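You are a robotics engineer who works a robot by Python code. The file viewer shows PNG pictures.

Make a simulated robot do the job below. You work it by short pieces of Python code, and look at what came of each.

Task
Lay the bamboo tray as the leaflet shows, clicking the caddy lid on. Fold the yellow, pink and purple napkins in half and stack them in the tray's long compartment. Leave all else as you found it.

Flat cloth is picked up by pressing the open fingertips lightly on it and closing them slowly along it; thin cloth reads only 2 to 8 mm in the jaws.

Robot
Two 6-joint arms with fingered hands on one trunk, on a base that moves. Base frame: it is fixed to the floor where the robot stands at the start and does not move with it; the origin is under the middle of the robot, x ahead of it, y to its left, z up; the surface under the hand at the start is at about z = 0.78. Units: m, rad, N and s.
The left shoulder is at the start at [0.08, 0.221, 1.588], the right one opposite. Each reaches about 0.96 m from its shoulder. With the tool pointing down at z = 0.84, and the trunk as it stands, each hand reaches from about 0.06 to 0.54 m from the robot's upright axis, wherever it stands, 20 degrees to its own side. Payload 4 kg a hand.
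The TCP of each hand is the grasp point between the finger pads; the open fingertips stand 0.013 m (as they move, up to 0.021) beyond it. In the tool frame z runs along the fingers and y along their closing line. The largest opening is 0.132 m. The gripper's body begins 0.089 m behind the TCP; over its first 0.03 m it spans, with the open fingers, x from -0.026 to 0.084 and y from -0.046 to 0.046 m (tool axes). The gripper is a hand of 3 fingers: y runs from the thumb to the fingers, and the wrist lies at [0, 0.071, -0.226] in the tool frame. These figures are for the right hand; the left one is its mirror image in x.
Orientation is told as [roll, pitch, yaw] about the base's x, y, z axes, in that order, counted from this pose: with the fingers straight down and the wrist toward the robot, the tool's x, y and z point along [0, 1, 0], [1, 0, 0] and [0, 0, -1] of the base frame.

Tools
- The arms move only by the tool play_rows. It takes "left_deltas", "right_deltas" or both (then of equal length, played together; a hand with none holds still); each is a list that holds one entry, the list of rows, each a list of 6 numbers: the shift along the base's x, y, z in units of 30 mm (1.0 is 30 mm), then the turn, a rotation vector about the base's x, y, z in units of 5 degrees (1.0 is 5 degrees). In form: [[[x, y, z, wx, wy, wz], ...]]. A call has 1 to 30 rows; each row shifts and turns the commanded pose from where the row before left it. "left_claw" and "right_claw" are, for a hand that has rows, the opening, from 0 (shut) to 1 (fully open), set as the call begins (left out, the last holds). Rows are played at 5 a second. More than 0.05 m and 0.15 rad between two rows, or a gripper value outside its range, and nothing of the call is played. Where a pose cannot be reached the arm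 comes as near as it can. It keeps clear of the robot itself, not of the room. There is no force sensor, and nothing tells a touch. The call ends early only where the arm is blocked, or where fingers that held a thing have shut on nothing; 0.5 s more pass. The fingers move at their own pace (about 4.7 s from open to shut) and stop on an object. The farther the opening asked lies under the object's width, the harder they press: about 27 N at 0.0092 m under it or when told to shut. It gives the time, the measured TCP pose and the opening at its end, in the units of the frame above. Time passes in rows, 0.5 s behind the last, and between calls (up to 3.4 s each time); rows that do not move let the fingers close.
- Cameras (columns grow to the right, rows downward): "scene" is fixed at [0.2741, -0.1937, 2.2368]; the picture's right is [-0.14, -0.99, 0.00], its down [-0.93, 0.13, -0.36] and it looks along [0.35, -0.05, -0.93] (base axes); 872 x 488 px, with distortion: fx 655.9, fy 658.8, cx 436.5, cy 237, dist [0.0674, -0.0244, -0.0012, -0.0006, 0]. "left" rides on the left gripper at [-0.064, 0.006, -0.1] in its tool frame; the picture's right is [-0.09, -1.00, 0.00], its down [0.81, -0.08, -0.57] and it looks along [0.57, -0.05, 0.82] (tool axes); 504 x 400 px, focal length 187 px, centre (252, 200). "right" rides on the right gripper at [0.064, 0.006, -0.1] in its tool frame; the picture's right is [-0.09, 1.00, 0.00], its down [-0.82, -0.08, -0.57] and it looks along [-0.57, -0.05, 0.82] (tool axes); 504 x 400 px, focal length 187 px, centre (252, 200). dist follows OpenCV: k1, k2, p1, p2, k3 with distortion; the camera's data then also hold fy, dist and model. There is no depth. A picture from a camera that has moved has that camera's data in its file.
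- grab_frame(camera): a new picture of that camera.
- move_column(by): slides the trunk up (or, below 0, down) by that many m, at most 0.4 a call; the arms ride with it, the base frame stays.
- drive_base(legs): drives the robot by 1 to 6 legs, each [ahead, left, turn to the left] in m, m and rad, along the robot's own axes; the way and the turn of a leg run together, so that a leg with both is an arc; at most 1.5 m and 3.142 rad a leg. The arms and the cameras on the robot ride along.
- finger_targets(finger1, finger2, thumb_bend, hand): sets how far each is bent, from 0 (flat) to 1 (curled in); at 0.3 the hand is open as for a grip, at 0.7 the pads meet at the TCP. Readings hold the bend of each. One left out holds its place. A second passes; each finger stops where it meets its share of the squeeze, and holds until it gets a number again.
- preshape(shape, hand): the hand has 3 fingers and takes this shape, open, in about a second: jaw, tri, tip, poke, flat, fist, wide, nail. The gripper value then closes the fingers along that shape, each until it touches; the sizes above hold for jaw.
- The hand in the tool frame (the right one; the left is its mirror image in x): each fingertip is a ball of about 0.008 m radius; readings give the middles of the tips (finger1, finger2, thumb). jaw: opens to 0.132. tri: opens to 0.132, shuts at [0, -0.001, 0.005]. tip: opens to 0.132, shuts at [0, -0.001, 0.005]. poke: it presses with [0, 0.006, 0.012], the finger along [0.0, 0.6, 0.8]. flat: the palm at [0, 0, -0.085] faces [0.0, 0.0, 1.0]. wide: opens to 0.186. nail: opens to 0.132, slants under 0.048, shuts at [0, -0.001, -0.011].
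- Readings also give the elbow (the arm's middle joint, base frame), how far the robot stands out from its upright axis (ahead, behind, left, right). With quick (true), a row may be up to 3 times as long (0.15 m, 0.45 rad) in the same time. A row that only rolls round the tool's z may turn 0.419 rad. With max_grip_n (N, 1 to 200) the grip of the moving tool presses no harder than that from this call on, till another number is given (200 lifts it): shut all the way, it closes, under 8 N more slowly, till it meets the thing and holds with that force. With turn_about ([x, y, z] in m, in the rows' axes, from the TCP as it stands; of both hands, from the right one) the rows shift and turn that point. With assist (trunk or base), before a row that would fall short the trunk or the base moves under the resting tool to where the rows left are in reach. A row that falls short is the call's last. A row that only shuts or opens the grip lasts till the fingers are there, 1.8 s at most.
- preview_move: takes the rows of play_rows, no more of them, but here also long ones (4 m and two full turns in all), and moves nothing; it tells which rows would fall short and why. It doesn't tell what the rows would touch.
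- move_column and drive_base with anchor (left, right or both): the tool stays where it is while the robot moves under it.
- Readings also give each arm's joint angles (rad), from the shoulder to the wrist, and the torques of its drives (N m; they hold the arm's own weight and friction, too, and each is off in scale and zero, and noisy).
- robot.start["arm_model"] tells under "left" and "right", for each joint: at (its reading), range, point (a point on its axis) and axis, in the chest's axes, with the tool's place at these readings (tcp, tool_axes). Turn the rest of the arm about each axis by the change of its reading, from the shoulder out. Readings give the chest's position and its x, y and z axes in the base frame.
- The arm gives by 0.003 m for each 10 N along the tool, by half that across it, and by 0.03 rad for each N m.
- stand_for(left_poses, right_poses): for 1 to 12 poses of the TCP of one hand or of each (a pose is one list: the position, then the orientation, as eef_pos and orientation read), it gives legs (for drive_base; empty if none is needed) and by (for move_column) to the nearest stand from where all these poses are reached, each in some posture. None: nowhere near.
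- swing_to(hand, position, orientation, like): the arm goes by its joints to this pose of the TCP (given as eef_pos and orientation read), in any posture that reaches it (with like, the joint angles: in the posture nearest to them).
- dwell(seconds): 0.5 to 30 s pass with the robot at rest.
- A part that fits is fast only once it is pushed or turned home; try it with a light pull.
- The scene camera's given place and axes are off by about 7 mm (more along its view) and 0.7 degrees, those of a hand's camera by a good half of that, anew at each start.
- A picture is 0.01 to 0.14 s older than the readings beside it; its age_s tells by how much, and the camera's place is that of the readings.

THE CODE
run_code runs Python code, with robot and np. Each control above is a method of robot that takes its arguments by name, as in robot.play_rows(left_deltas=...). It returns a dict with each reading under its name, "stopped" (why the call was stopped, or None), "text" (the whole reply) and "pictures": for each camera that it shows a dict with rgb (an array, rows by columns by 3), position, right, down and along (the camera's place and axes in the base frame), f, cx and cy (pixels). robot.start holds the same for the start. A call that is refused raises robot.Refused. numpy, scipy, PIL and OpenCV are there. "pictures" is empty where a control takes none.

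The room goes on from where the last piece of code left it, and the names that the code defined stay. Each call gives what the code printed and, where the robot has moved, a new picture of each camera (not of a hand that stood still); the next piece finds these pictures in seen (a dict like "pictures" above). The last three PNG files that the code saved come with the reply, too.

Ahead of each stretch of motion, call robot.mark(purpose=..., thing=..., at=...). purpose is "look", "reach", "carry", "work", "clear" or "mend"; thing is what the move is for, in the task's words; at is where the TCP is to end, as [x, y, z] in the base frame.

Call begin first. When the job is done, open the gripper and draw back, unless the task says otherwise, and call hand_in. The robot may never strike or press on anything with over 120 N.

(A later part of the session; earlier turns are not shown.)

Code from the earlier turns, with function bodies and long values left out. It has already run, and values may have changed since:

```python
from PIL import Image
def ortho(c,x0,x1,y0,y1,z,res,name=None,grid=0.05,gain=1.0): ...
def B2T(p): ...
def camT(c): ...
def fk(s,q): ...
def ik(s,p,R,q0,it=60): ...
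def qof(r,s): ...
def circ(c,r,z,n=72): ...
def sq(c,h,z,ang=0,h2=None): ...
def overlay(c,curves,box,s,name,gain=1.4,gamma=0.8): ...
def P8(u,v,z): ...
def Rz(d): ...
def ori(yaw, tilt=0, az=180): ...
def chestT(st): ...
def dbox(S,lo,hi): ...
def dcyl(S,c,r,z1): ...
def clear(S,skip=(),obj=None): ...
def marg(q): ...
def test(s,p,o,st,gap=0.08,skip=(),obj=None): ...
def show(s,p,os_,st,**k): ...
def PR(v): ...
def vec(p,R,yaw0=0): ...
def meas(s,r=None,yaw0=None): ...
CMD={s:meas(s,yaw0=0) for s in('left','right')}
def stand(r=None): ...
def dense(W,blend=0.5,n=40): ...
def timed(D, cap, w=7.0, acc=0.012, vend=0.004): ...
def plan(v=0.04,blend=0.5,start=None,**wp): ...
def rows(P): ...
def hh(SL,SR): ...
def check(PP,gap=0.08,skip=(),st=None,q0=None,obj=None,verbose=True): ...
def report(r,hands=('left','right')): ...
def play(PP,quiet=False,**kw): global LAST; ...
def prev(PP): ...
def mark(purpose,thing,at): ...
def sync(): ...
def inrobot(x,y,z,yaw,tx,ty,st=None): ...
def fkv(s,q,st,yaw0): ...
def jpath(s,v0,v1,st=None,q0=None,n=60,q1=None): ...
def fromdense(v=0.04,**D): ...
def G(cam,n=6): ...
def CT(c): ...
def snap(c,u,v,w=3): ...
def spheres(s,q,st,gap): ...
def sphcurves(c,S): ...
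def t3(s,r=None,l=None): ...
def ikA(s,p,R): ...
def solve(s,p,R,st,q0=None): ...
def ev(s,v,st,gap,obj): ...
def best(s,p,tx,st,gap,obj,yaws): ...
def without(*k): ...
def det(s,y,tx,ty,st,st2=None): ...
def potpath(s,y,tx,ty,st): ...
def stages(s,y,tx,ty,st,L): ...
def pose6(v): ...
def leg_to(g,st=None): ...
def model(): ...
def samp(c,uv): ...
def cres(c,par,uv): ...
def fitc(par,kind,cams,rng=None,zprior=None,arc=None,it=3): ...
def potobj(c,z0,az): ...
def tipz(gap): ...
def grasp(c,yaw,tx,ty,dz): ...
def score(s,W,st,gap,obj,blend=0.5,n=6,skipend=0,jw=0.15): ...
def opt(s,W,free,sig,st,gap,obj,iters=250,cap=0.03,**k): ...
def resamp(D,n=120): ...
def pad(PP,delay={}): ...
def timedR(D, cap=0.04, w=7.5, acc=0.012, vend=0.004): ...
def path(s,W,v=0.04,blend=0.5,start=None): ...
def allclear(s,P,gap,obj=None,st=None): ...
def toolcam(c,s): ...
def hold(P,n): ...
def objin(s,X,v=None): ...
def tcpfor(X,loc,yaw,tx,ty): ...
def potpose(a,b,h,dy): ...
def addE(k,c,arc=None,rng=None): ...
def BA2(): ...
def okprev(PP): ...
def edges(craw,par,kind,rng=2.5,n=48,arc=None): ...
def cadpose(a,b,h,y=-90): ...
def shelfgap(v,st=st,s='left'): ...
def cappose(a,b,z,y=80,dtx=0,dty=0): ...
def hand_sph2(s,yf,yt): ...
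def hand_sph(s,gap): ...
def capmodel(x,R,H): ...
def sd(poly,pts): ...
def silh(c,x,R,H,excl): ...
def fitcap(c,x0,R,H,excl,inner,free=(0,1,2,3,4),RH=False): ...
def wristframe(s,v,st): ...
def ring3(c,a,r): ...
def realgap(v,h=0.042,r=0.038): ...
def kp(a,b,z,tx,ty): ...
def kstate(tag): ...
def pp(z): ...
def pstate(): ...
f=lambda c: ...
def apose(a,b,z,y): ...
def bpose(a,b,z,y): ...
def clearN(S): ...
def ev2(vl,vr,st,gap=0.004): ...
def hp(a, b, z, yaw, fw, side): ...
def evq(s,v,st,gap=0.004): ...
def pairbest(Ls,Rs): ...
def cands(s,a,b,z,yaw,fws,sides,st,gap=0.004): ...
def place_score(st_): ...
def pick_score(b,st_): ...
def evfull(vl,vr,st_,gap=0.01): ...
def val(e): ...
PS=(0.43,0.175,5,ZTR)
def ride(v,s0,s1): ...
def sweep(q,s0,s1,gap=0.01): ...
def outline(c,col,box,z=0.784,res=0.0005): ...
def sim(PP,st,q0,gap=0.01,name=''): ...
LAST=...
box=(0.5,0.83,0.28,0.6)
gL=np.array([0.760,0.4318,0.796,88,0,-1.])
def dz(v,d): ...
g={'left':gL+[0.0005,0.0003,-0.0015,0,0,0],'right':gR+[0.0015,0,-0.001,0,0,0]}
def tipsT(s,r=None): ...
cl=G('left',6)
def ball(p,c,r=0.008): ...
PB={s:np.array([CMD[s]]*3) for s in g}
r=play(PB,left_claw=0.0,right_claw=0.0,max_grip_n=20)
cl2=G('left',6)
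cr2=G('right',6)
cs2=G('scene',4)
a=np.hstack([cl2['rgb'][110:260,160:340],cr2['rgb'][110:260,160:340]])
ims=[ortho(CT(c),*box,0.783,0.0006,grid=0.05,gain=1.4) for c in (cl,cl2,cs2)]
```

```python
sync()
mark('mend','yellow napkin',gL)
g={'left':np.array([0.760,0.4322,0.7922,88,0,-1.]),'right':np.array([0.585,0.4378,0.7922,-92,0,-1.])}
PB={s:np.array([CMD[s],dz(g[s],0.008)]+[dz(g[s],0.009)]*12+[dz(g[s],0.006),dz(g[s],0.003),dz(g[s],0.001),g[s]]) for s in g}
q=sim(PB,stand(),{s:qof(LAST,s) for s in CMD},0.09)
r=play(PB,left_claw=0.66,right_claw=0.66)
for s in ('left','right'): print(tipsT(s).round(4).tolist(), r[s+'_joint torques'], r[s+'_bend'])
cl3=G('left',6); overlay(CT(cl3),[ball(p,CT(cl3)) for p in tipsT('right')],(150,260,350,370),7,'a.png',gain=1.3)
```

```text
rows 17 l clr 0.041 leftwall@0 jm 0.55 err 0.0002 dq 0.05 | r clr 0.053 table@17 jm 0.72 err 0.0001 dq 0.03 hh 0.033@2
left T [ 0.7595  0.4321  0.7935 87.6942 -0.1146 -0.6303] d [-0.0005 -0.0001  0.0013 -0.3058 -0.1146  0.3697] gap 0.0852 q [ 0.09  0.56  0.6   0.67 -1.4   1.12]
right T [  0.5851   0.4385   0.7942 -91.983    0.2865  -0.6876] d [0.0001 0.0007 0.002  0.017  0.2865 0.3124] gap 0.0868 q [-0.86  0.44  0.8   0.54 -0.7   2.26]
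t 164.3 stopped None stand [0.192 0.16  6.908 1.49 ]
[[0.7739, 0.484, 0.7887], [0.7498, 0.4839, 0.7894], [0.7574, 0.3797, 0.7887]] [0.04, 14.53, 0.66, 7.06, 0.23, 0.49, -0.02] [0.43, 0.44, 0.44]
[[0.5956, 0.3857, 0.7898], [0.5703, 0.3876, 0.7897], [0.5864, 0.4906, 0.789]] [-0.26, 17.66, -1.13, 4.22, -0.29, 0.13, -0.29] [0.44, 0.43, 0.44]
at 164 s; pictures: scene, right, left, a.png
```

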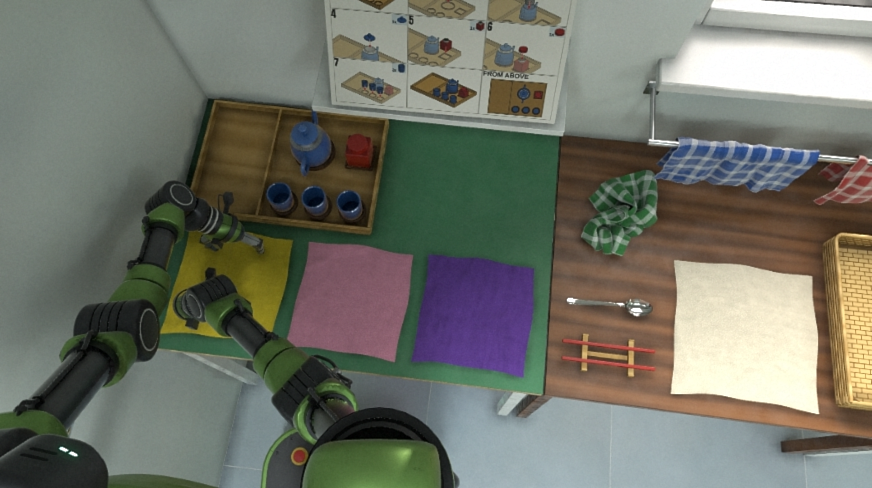

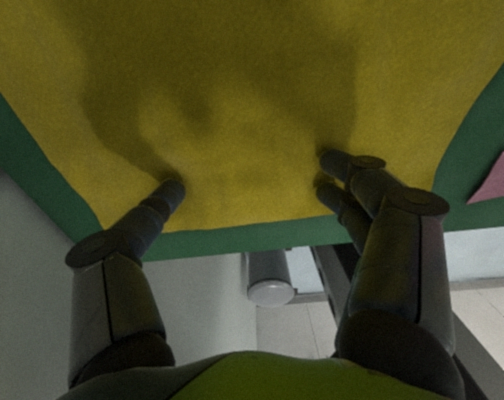

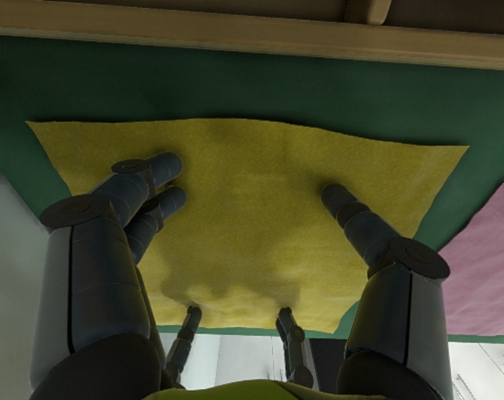

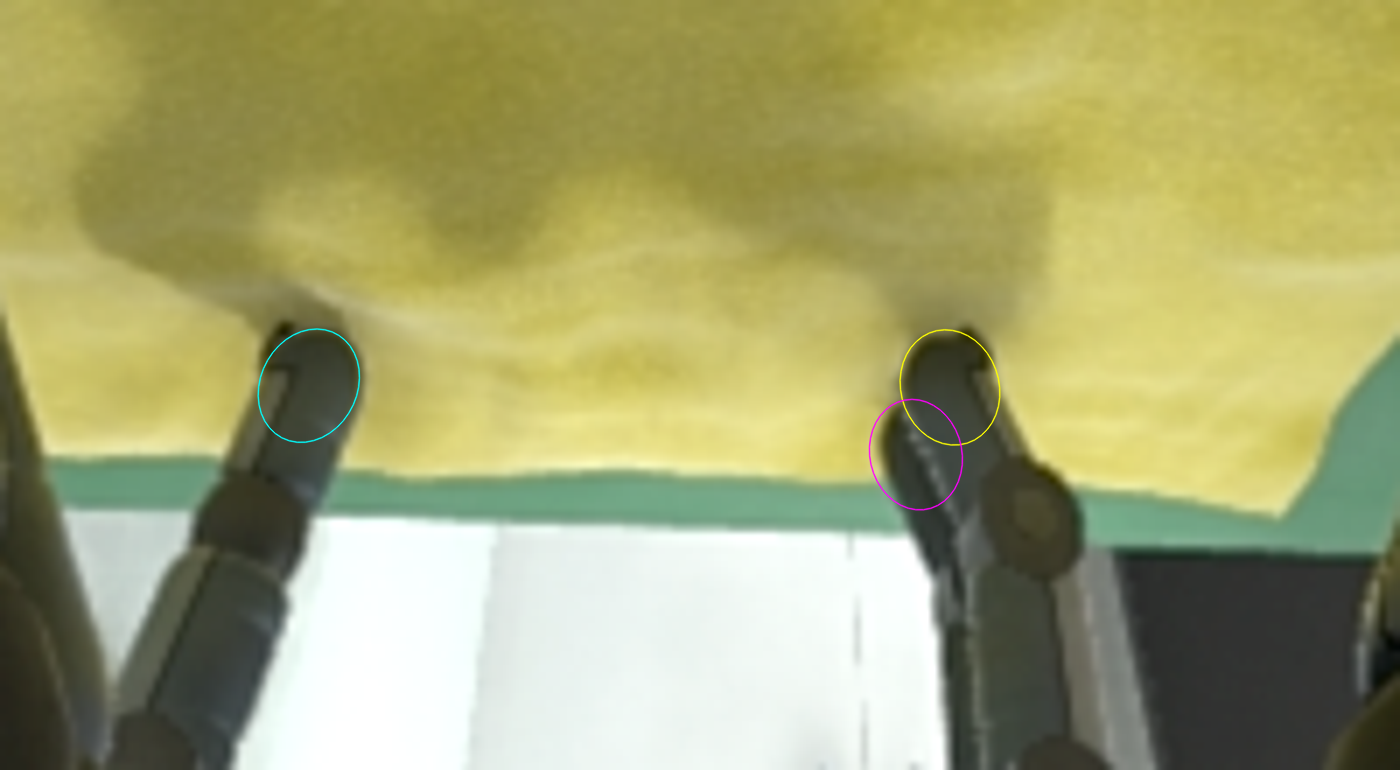

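```python
mark('work','yellow napkin',gL)
PB={s:np.array([CMD[s]]*2) for s in g}
r=play(PB,left_claw=0.45,right_claw=0.45)
for s in ('left','right'): print(tipsT(s).round(4).tolist(), r[s+'_joint torques'], r[s+'_bend'])
cl4=G('left',6); overlay(CT(cl4),[ball(p,CT(cl4)) for p in tipsT('right')],(150,260,350,370),7,'a.png',gain=1.3)
ims=[ortho(CT(c),*box,0.783,0.0006,grid=0.05,gain=1.4) for c in (cl3,cl4,G('scene',3))]
Image.fromarray(np.hstack(ims)).save('c.png')
```

```text
time_s: 166.2
left_eef_pos: [0.8468, 0.2257, 0.7947]
left_orientation: [-0.005, -0.012, 1.276]
left_finger_gap: 0.0688
left_shape: jaw
left_bend: [0.48, 0.5, 0.5]
left_fingertips: [[-0.0115, 0.0438, 0.0059], [0.0116, 0.0412, 0.0063], [-0.0002, -0.0432, 0.0041]]
left_joint angles: [0.091, 0.557, 0.0, 0.609, 0.672, -1.405, 1.122]
left_joint torques: [-0.44, 15.82, 0.68, 7.84, 0.38, 0.12, 0.01]
left_elbow: [0.566, 0.304, 1.19]
right_eef_pos: [0.6773, 0.2741, 0.7939]
right_orientation: [0.0, -0.028, -1.864]
right_finger_gap: 0.0328
right_shape: jaw
right_bend: [0.59, 0.6, 0.61]
right_fingertips: [[0.0122, 0.0262, 0.0046], [-0.0123, 0.0238, 0.0049], [0.0005, -0.0214, 0.0037]]
right_joint angles: [-0.857, 0.45, 0.0, 0.792, 0.522, -0.719, 2.278]
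right_joint torques: [0.87, 23.33, -1.09, 6.86, 0.18, 0.71, -0.4]
right_elbow: [0.424, 0.007, 1.167]
left joints allow a turn about the tool's z of: [0.175, -0.873]
right joints allow a turn about the tool's z of: [0.349, -0.698]
trunk travel left (down, up): [-0.741, 0.099]
robot x, y, heading: [0.2276, 0.1031, -0.136]
stands out: [0.69, 0.29, 0.33, 0.32]
chest position: [0.2275, 0.1069, 1.4895]
chest axes: [[0.9908, -0.1355, -0.0008], [0.1355, 0.9908, -0.0005], [0.0008, 0.0004, 1.0]]
stopped in row 1 (left hand): the held thing left the tool; the commanded pose is now the measured one
left T [ 0.7618  0.4332  0.7947 87.8077 -0.2865 -0.6876] d [ 0.0018  0.001   0.0025 -0.1923 -0.2865  0.3124] gap 0.0688 q [ 0.09  0.56  0.61  0.67 -1.4   1.12]
right T [  0.5856   0.437    0.7939 -92.0993  -0.      -1.6043] d [ 0.0006 -0.0008  0.0017 -0.0993 -0.     -0.6043] gap 0.0328 q [-0.86  0.45  0.79  0.52 -0.72  2.28]
t 166.2 stopped stopped in row 1 (left hand): the held thing left the tool; the commanded pose is now the measured one stand [0.193 0.161 6.908 1.489]
[[0.775, 0.4766, 0.7894], [0.7518, 0.4749, 0.7888], [0.7604, 0.3901, 0.7901]] [-0.44, 15.82, 0.68, 7.84, 0.38, 0.12, 0.01] [0.48, 0.5, 0.5]
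[[0.5968, 0.4103, 0.79], [0.5724, 0.4135, 0.7897], [0.5869, 0.4583, 0.7896]] [0.87, 23.33, -1.09, 6.86, 0.18, 0.71, -0.4] [0.59, 0.6, 0.61]
at 166 s; pictures: scene, right, left, a.png, c.png
```

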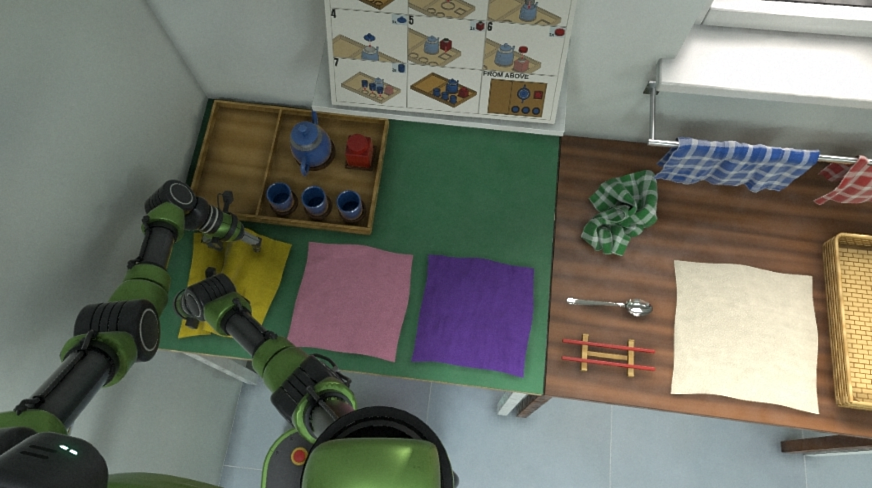

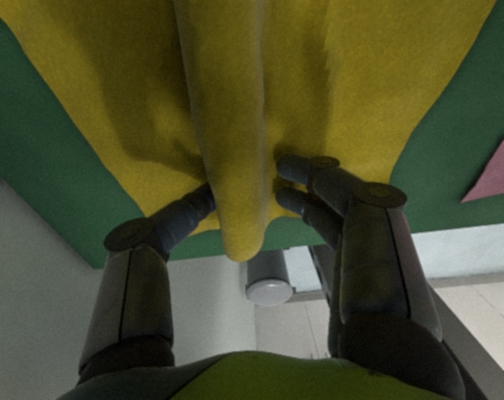

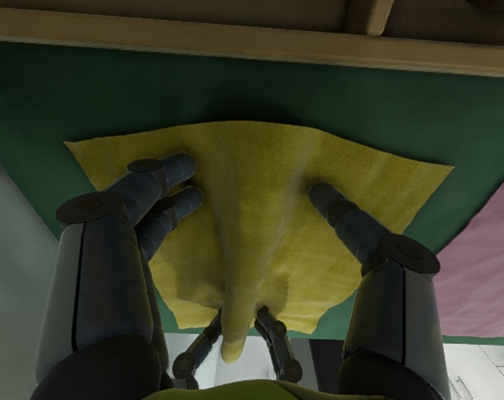

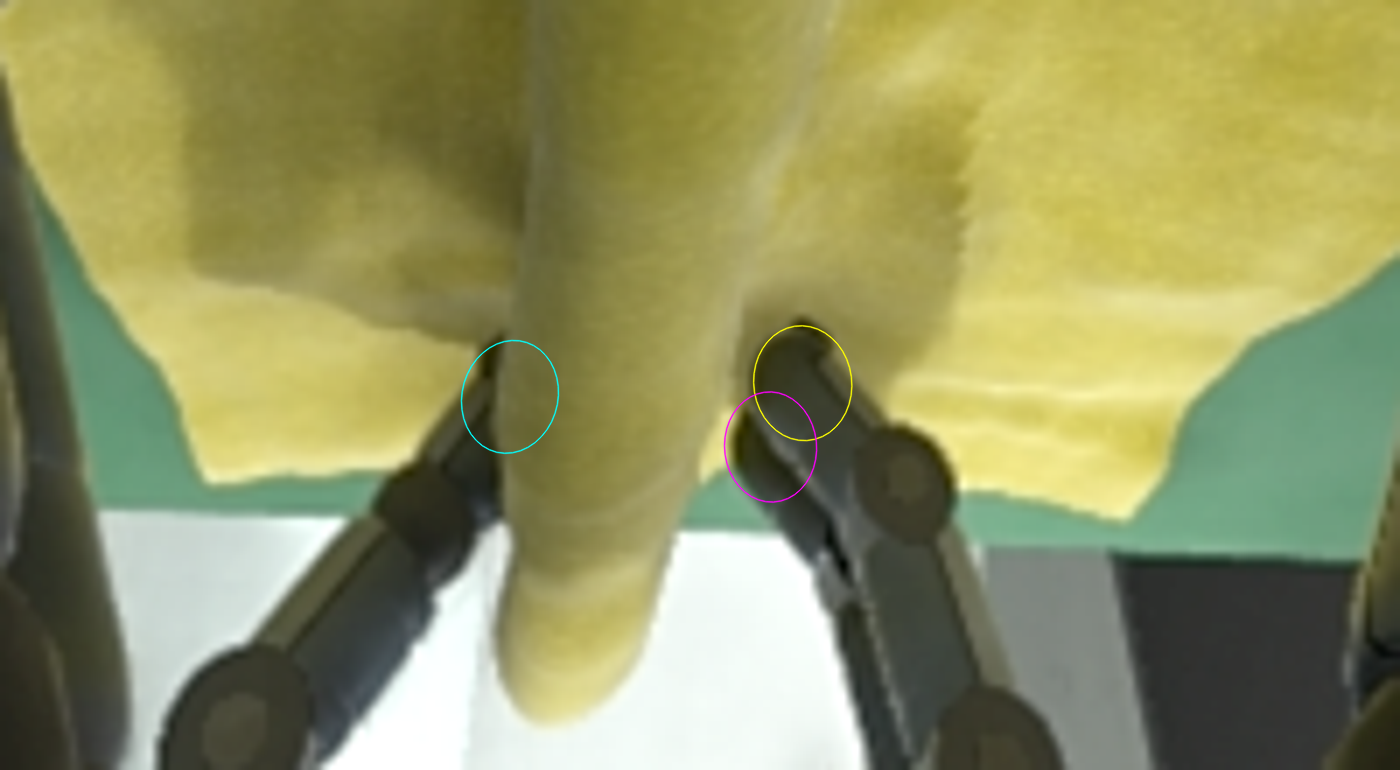

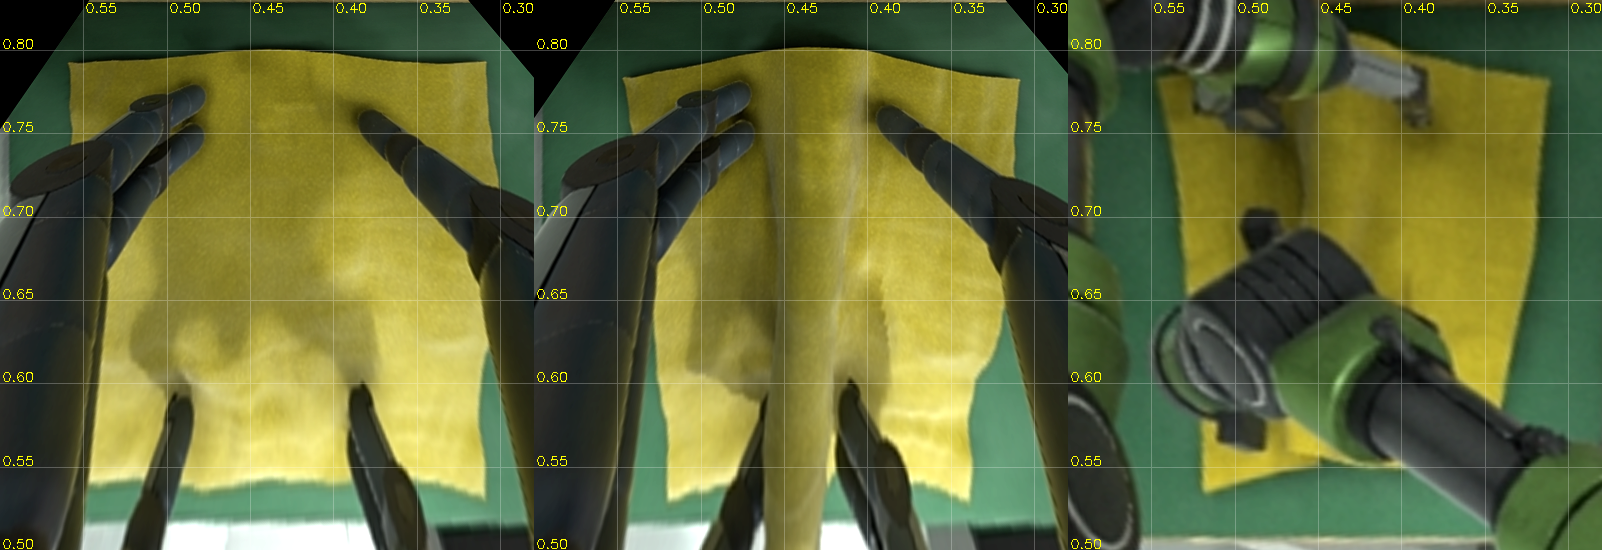

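```python
sync()
g={'left':np.array([0.7612,0.4328,0.7932,88,0,-1.]),'right':np.array([0.5855,0.4374,0.793,-92,0,-1.3])}
PB={s:np.array([CMD[s],g[s]]+[g[s]]*12) for s in g}
r=play(PB,left_claw=0.0,right_claw=0.0,quiet=True)
report(r)
for s in ('left','right'): print(tipsT(s).round(4).tolist(), r[s+'_joint torques'], r[s+'_bend'])
cl4=G('left',6); overlay(CT(cl4),[ball(p,CT(cl4)) for p in tipsT('right')],(150,260,350,400),6,'a.png',gain=1.3)
ims=[ortho(CT(c),*box,0.783,0.0006,grid=0.05,gain=1.4) for c in (G('right',3),cl4,G('scene',3))]
Image.fromarray(np.hstack(ims)).save('c.png')
```

```text
left T [ 0.7616  0.4304  0.7944 87.8077 -0.2865 -0.6876] d [ 0.0004 -0.0024  0.0012 -0.1923 -0.2865  0.3124] gap 0.0588 q [ 0.09  0.56  0.61  0.68 -1.4   1.12]
right T [  0.5858   0.4366   0.7929 -92.0978   0.1146  -1.4897] d [ 0.0003 -0.0008 -0.0001 -0.0978  0.1146 -0.1897] gap 0.0056 q [-0.86  0.45  0.78  0.53 -0.71  2.27]
t 169.2 stopped None stand [0.193 0.16  6.908 1.49 ]
[[0.7743, 0.4677, 0.7902], [0.7517, 0.468, 0.79], [0.7602, 0.3925, 0.7897]] [2.4, 15.74, 0.52, 6.31, -0.74, 0.6, 0.09] [0.52, 0.52, 0.53]
[[0.5974, 0.4279, 0.7886], [0.5733, 0.4294, 0.7897], [0.5859, 0.4395, 0.7931]] [-0.83, 22.15, -1.27, 5.97, 0.28, 0.17, 0.02] [0.71, 0.71, 0.78]
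at 169 s; pictures: scene, right, left, a.png, c.png
```

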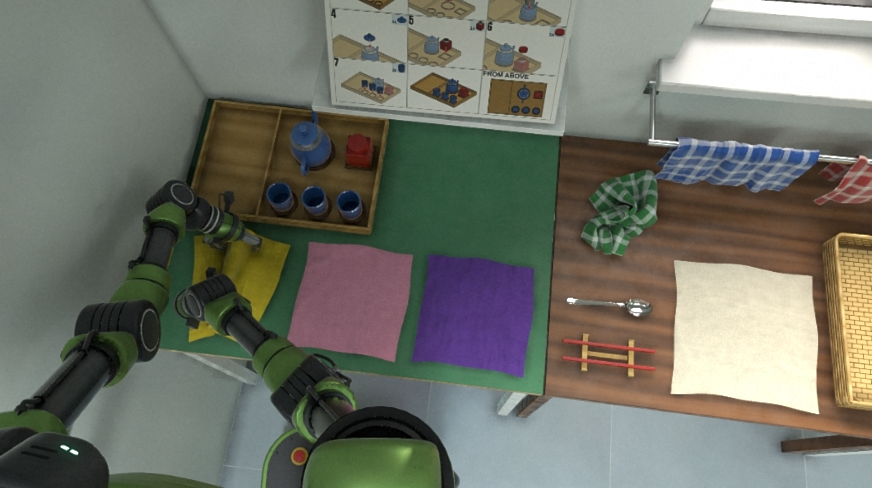

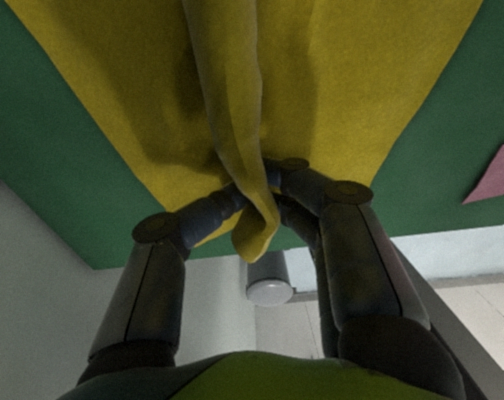

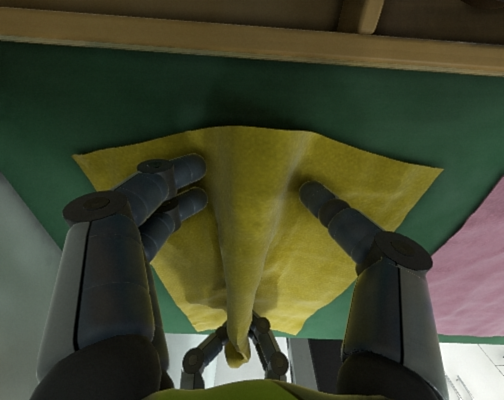

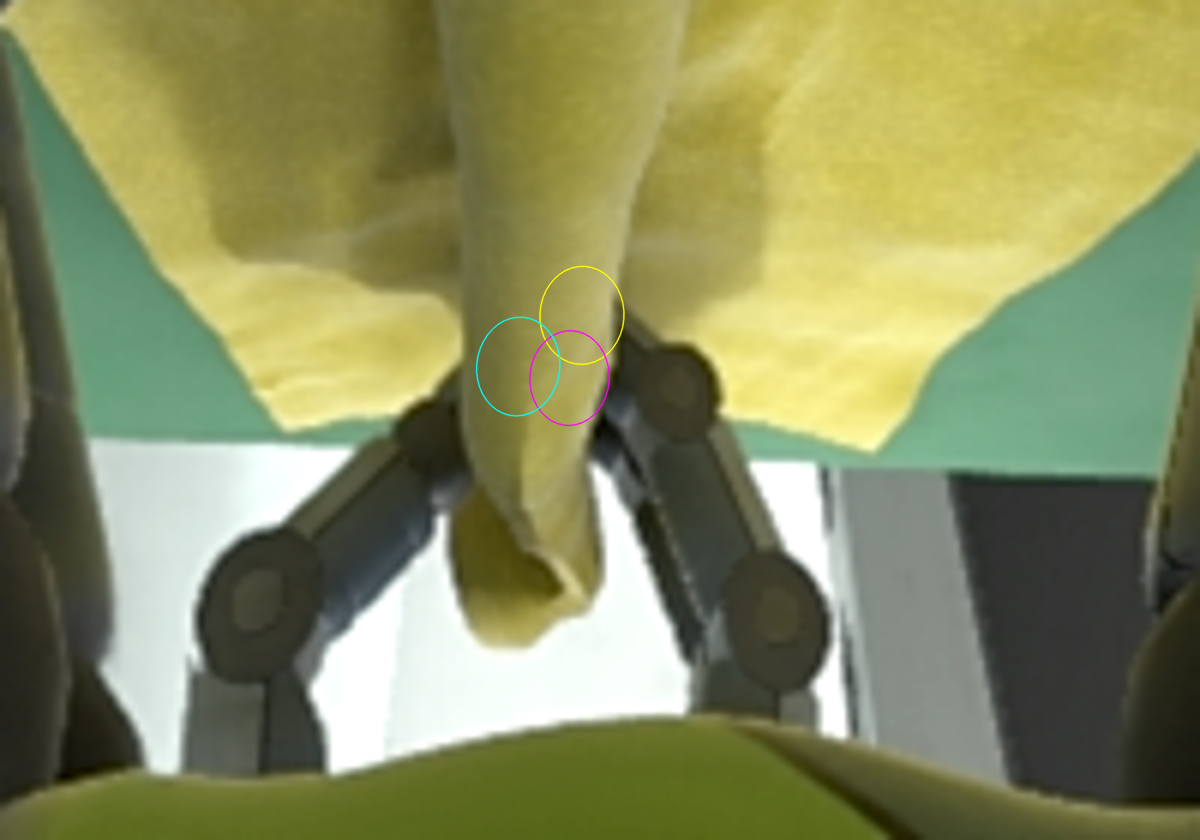

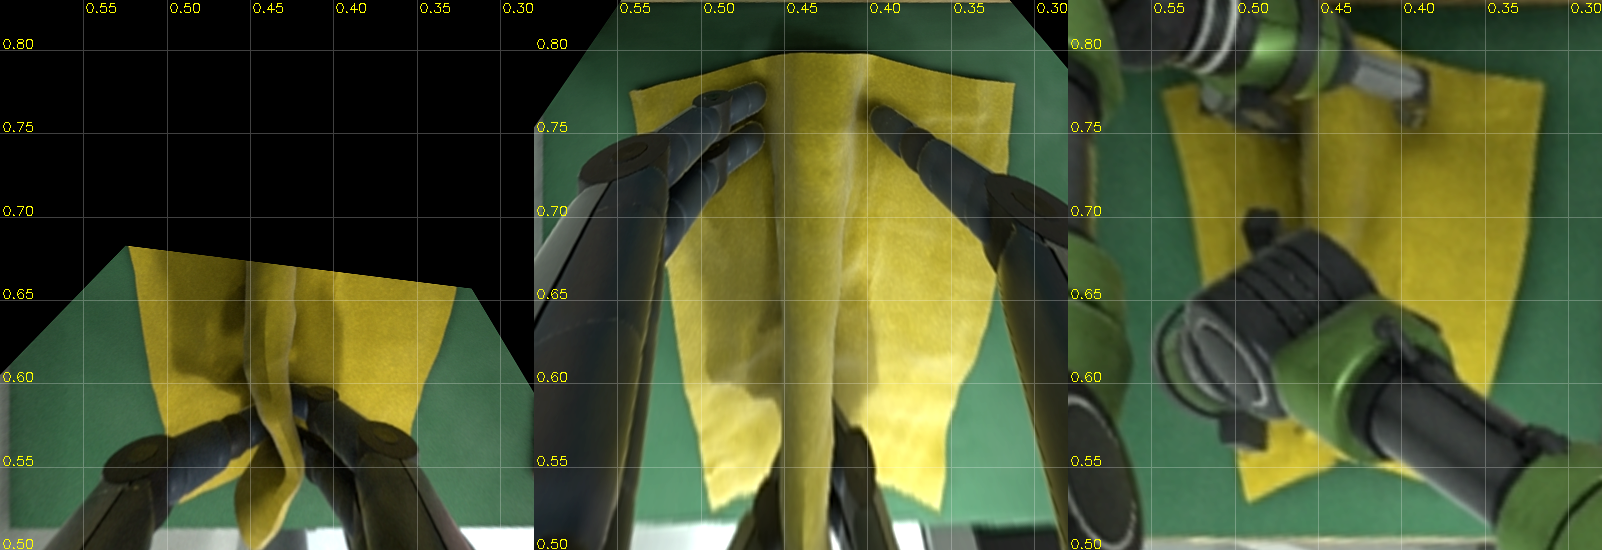

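```python
gl=CMD['left']+[0,0,0.0015,0,0,0]
PB={'left':np.array([CMD['left'],gl]+[gl]*10)}
r=play(PB,left_claw=0.0,max_grip_n=20,quiet=True)
report(r)
for s in ('left','right'): print(tipsT(s).round(4).tolist(), r[s+'_joint torques'], r[s+'_bend'])
cl4=G('left',6)
ims=[ortho(CT(c),*box,0.783,0.0006,grid=0.05,gain=1.4) for c in (G('right',3),cl4,G('scene',3))]
Image.fromarray(np.hstack(ims)).save('c.png')
```

```text
left T [ 0.7615  0.4313  0.7947 87.9216 -0.2865 -0.974 ] d [ 0.0003 -0.0015 -0.     -0.0784 -0.2865  0.026 ] gap 0.0592 q [ 0.09  0.55  0.62  0.67 -1.4   1.13]
right T [  0.5858   0.4365   0.793  -92.0978   0.1146  -1.4897] d [ 0.0003 -0.0009 -0.     -0.0978  0.1146 -0.1897] gap 0.0052 q [-0.86  0.45  0.78  0.52 -0.71  2.27]
t 171.5 stopped None stand [0.193 0.161 6.908 1.49 ]
[[0.7741, 0.4686, 0.7907], [0.7515, 0.4689, 0.7905], [0.7601, 0.3935, 0.7899]] [1.13, 15.55, 0.44, 6.93, -0.14, -0.15, 0.21] [0.52, 0.52, 0.52]
[[0.5974, 0.4278, 0.7887], [0.5733, 0.4293, 0.7898], [0.5859, 0.4394, 0.7932]] [-1.15, 22.34, -1.21, 6.01, 0.39, 0.45, -0.04] [0.71, 0.71, 0.78]
at 172 s; pictures: scene, c.png
```

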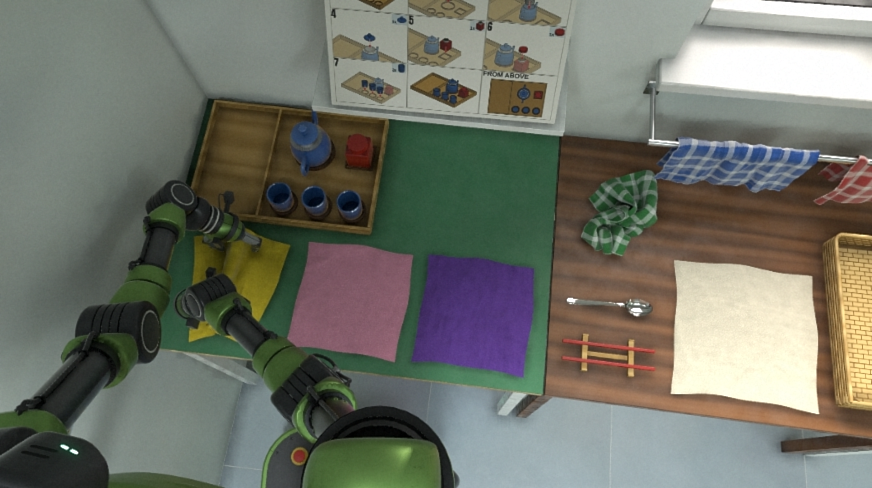

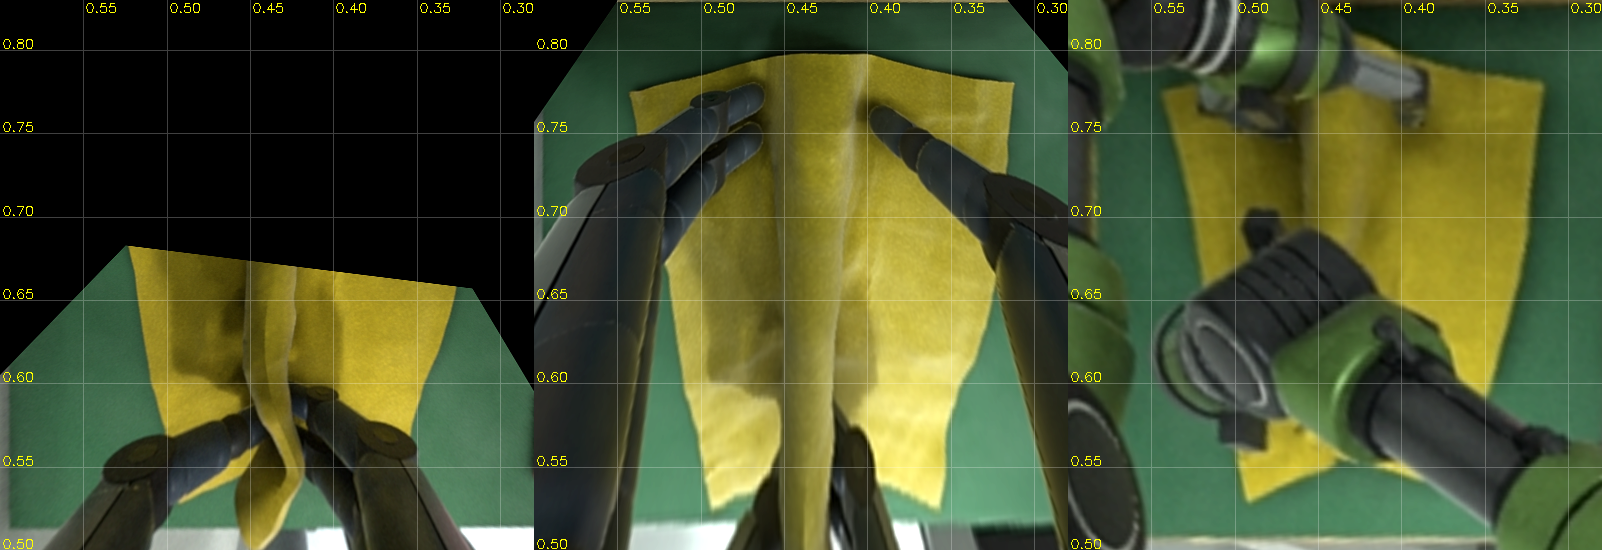

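```python
gl=CMD['left']+[0,0,0.0016,0,0,0]
PB={'left':np.array([CMD['left'],gl]+[gl]*10)}
r=play(PB,left_claw=0.0,quiet=True)
report(r)
for s in ('left','right'): print(tipsT(s).round(4).tolist(), r[s+'_joint torques'], r[s+'_bend'])
cl4=G('left',6)
ims=[ortho(CT(c),*box,0.783,0.0006,grid=0.05,gain=1.4) for c in (G('right',3),cl4,G('scene',3))]
Image.fromarray(np.hstack(ims)).save('c.png')
```

```text
left T [ 0.7609  0.4319  0.7948 87.8068 -0.2291 -1.3178] d [-0.0003 -0.0009 -0.0015 -0.1932 -0.2291 -0.3178] gap 0.06 q [ 0.09  0.55  0.63  0.66 -1.41  1.13]
right T [  0.5859   0.4367   0.793  -92.0977   0.1146  -1.6043] d [ 0.0004 -0.0007 -0.     -0.0977  0.1146 -0.3043] gap 0.0052 q [-0.86  0.45  0.78  0.52 -0.71  2.27]
t 173.8 stopped None stand [0.193 0.161 6.908 1.49 ]
[[0.7736, 0.4693, 0.791], [0.751, 0.4696, 0.7908], [0.7597, 0.3933, 0.7894]] [0.17, 16.87, 0.67, 8.01, 0.43, -0.27, 0.12] [0.52, 0.52, 0.52]
[[0.5975, 0.4279, 0.7888], [0.5734, 0.4294, 0.7898], [0.586, 0.4396, 0.7932]] [-0.7, 23.04, -1.09, 5.83, 0.44, 0.57, -0.11] [0.71, 0.71, 0.78]
at 176 s; pictures: scene, c.png
```

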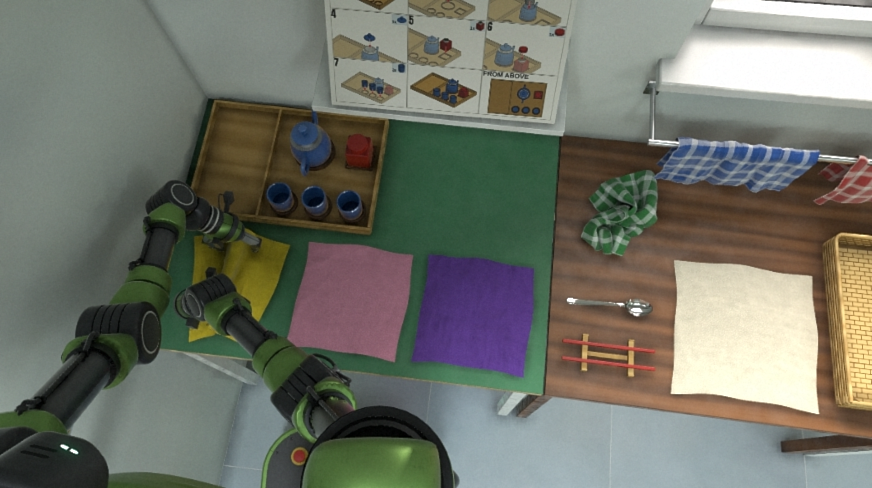

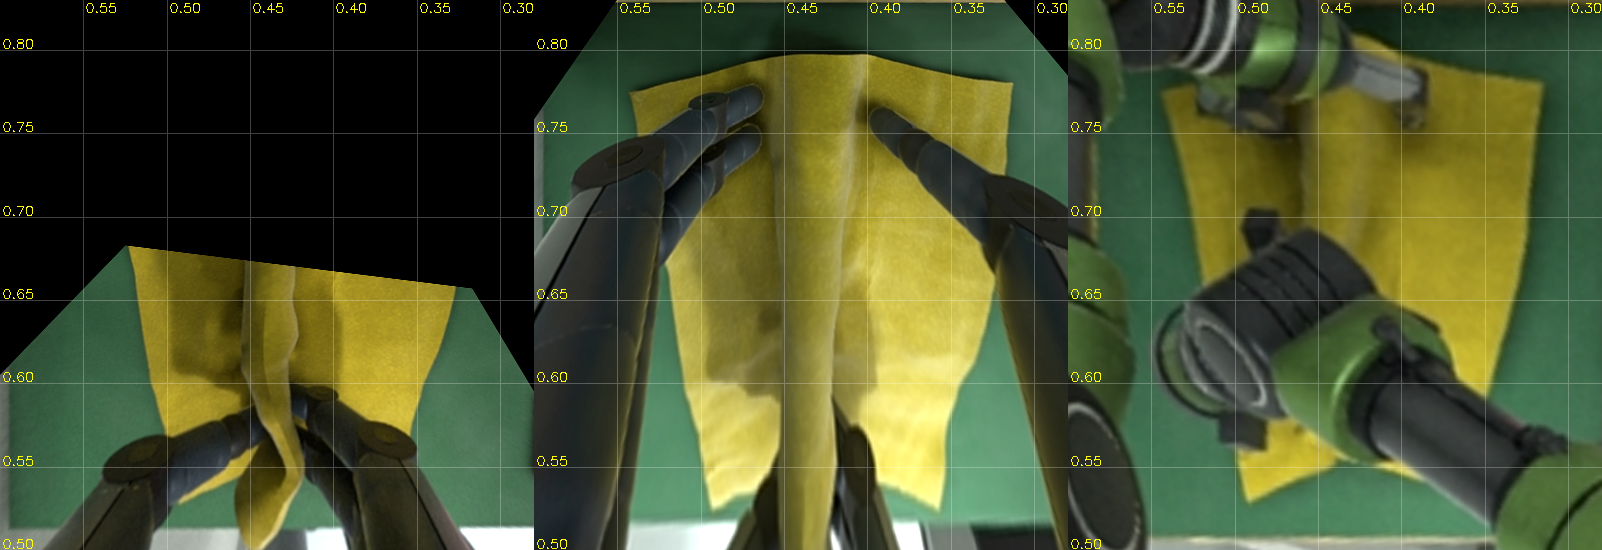

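```python
r=robot.finger_targets(finger1=0.72,finger2=0.72,thumb_bend=0.72,hand='left'); LAST=r
report(r)
for s in ('left','right'): print(tipsT(s).round(4).tolist(), r[s+'_joint torques'], r[s+'_bend'])
cl4=G('left',6)
ims=[ortho(CT(c),*box,0.783,0.0006,grid=0.05,gain=1.4) for c in (G('right',3),cl4,G('scene',3))]
Image.fromarray(np.hstack(ims)).save('c.png')
```

```text
left T [ 0.7613  0.4292  0.7982 87.6937 -0.2292 -0.573 ] d [ 0.0001 -0.0036  0.0019 -0.3063 -0.2292  0.427 ] gap 0.0208 q [ 0.09  0.55  0.64  0.67 -1.42  1.14]
right T [  0.5857   0.4364   0.793  -92.0978   0.1146  -1.4897] d [ 0.0002 -0.001  -0.     -0.0978  0.1146 -0.1897] gap 0.0052 q [-0.86  0.45  0.78  0.53 -0.71  2.27]
t 177.3 stopped None stand [0.193 0.16  6.908 1.49 ]
[[0.7736, 0.4358, 0.7945], [0.7496, 0.4365, 0.7943], [0.76, 0.4021, 0.7907]] [3.64, 15.06, 0.68, 6.3, -1.06, 0.94, 0.08] [0.71, 0.71, 0.64]
[[0.598, 0.4293, 0.7891], [0.5733, 0.4292, 0.7898], [0.5858, 0.4393, 0.7932]] [-0.64, 22.34, -1.16, 5.96, 0.3, 0.18, -0.05] [0.71, 0.71, 0.78]
at 177 s; pictures: scene, left, c.png
```

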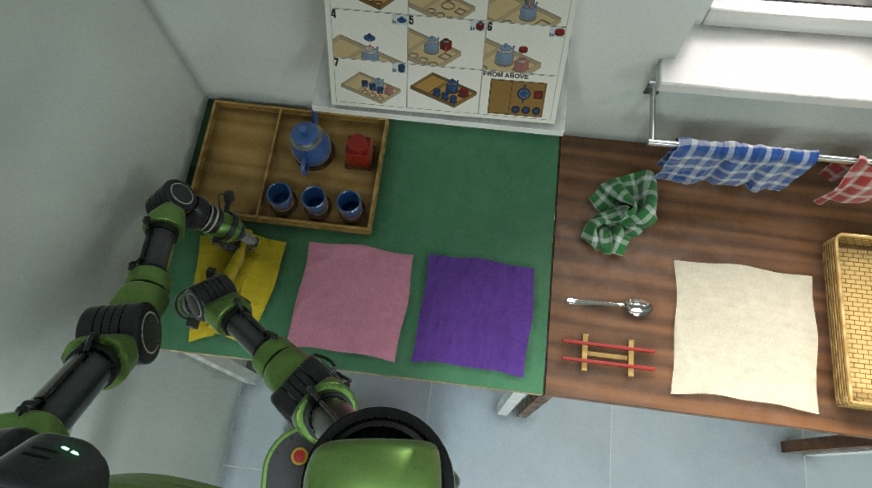

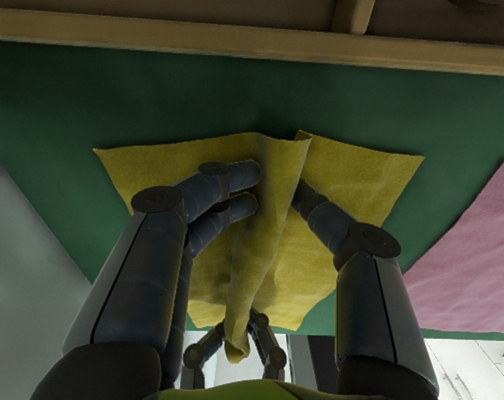

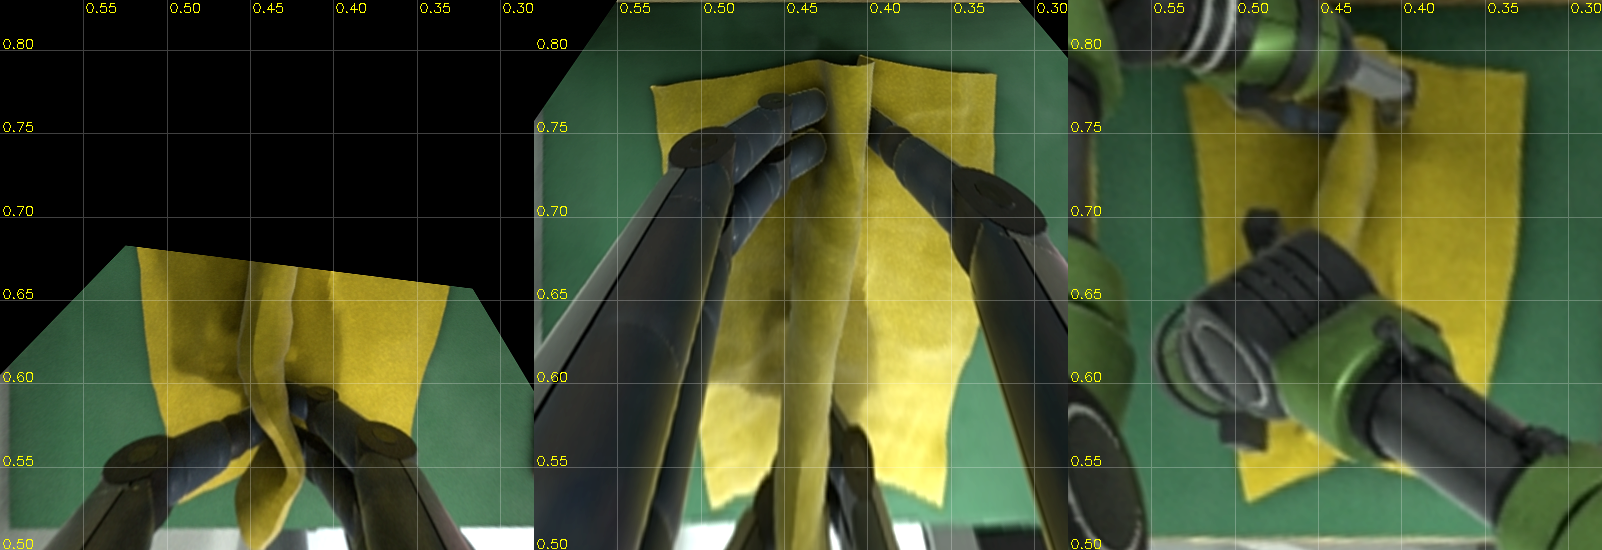

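```python
gl=CMD['left']+[0,0,0.0032,0,0,0]
PB={'left':np.array([CMD['left'],(gl+CMD['left'])/2,gl]+[gl]*3)}
r=play(PB,quiet=True)
report(r)
for s in ('left','right'): print(tipsT(s).round(4).tolist(), r[s+'_joint torques'], r[s+'_bend'])
cl4=G('left',6)
ims=[ortho(CT(c),*box,0.783,0.0006,grid=0.05,gain=1.4) for c in (G('right',3),cl4,G('scene',3))]
Image.fromarray(np.hstack(ims)).save('c.png')
```

```text
left T [ 0.7608  0.4321  0.7981 87.8074 -0.1719 -1.3178] d [-0.0004 -0.0007 -0.0014 -0.1926 -0.1719 -0.3178] gap 0.0028 q [ 0.09  0.53  0.66  0.66 -1.42  1.15]
right T [  0.5858   0.4368   0.793  -92.0977   0.1146  -1.6043] d [ 0.0003 -0.0006 -0.     -0.0977  0.1146 -0.3043] gap 0.0052 q [-0.86  0.45  0.79  0.52 -0.71  2.27]
t 179.0 stopped None stand [0.193 0.161 6.908 1.49 ]
[[0.7732, 0.437, 0.795], [0.7488, 0.4371, 0.7944], [0.7612, 0.4245, 0.7914]] [0.45, 17.55, 0.52, 8.91, 0.31, -0.03, 0.13] [0.72, 0.72, 0.7]
[[0.5981, 0.4296, 0.7891], [0.5734, 0.4295, 0.7898], [0.586, 0.4397, 0.7932]] [-0.9, 22.64, -1.2, 6.44, 0.48, 0.57, -0.11] [0.71, 0.71, 0.78]
at 179 s; pictures: scene, left, c.png
```

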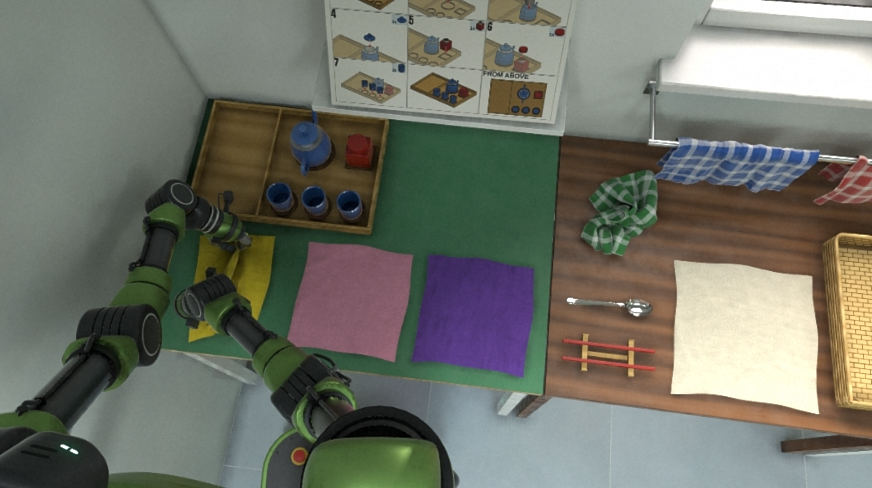

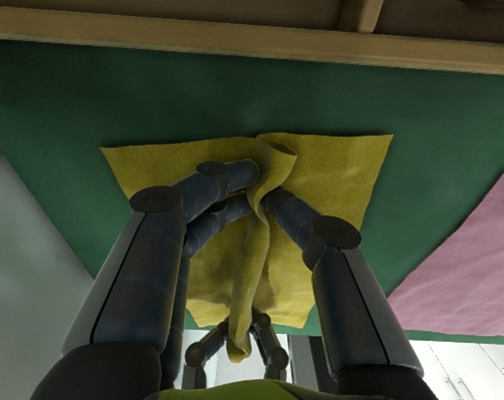

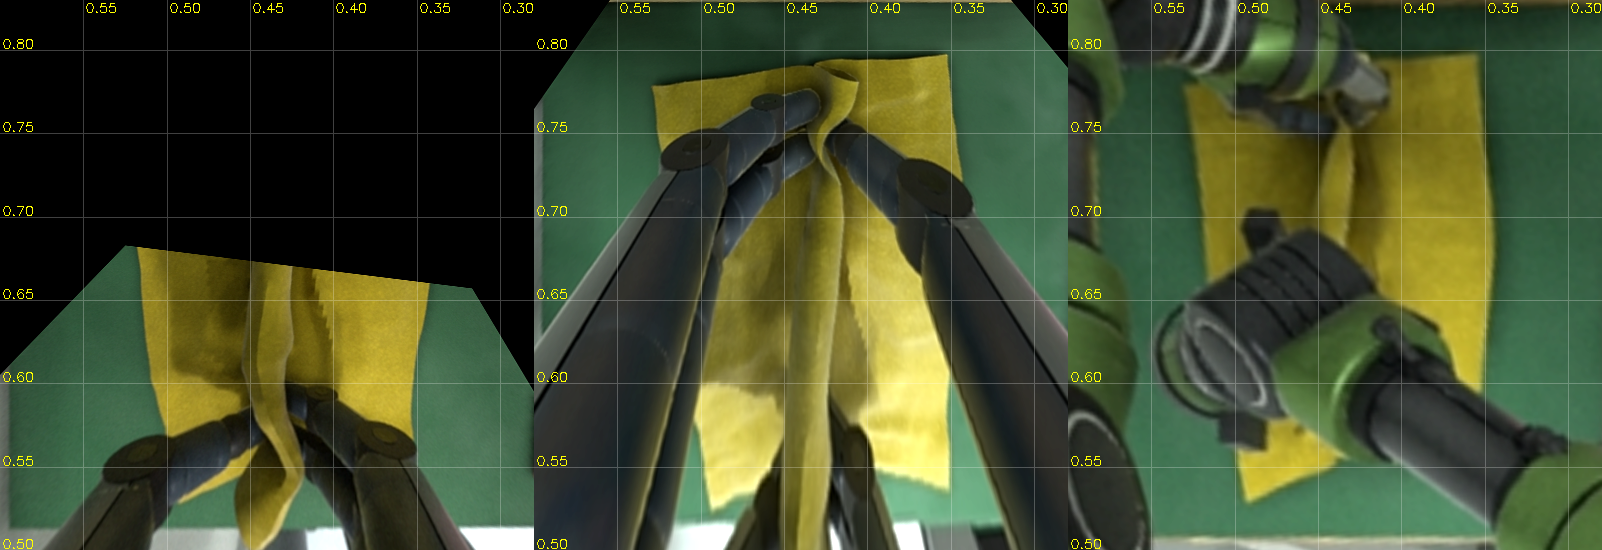

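```python
st=stand(); q0={s:qof(LAST,s) for s in CMD}
off={s:meas(s)-CMD[s] for s in CMD}; print(off)
def two(aL,b,z,fw,side,sep=0.175,db=0): return hp(aL,b+db,z,90,fw,side),hp(aL-sep,b-db,z,-90,fw,side)
def plan2(W,v,blend=0.5,start=None):
    L=[w[0].copy() for w in W]; R_=[w[1].copy() for w in W]
    return plan(left=L,right=R_,v=v,blend=blend,start=start)
W=[two(0.761,0.435,0.85,2,9,db=-0.002),two(0.761,0.455,0.935,8,28)]
PL=plan2(W,[0.018,0.022]); q=sim(PL,st,q0,0.005,'lift'); print(okprev(PL))
print(sweep(q,st,PS)); print([ride(PL[s][-1],st,PS).round(3) for s in PL])
```

```text
{'left': array([-0.0004, -0.0007, -0.0014, -0.1926, -0.1719, -0.3178]), 'right': array([ 0.0003, -0.0006, -0.    , -0.0977,  0.1146, -0.3043])}
lift rows 10 l clr 0.036 rail@6 jm 0.37 err 0.0002 dq 0.14 | r clr 0.054 table@0 jm 0.74 err 0.0002 dq 0.12 hh 0.022@10
True
(np.float64(0.04062876696562652), 'rail', 'left', np.float64(0.0))
[array([  1.007,   0.45 ,   0.935,  88.092,  -8.   , -28.   ]), array([  0.832,   0.456,   0.935, -91.908,   8.   ,  28.   ])]
at 179 s; pictures: scene
```

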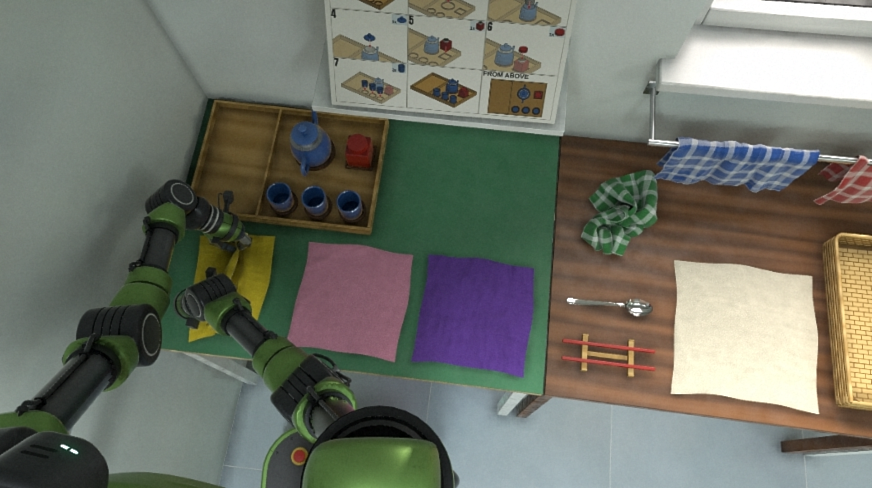

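```python
mark('work','yellow napkin',W[-1][0])
r=play(PL)
for s in ('left','right'): print(tipsT(s).round(4).tolist(), r[s+'_bend'])
cl5=G('left',4); cr5=G('right',4); cs5=G('scene',4)
def bright(a,g=1.6): return np.clip(255*(a/255*g)**0.8,0,255).astype(np.uint8)
Image.fromarray(bright(np.hstack([cl5['rgb'],cr5['rgb']]))).resize((2016,800),Image.BICUBIC).save('a.png')
Image.fromarray(bright(cs5['rgb'][190:380,110:330],1.3)).resize((1100,950),Image.BICUBIC).save('b.png')
```

```text
left T [  0.7609   0.4546   0.9334  90.011   -8.1037 -28.1788] d [-0.0001 -0.0004 -0.0016  0.011  -0.1037 -0.1788] gap 0.0016 q [-0.08  0.28  1.48  0.21 -1.63  1.5 ]
right T [  0.5864   0.4551   0.9332 -89.893    8.1067  28.1213] d [ 0.0004  0.0001 -0.0018  0.107   0.1067  0.1213] gap 0.004 q [-0.79  0.12  1.5   0.9  -0.7   1.99]
t 182.1 stopped None stand [0.194 0.161 6.908 1.49 ]
[[0.7726, 0.4633, 0.934], [0.7494, 0.4652, 0.9321], [0.7623, 0.4562, 0.9237]] [0.7, 0.7, 0.7]
[[0.5996, 0.4508, 0.9282], [0.5751, 0.4509, 0.9253], [0.5863, 0.4567, 0.9344]] [0.71, 0.71, 0.77]
at 183 s; pictures: scene, right, left, b.png
```

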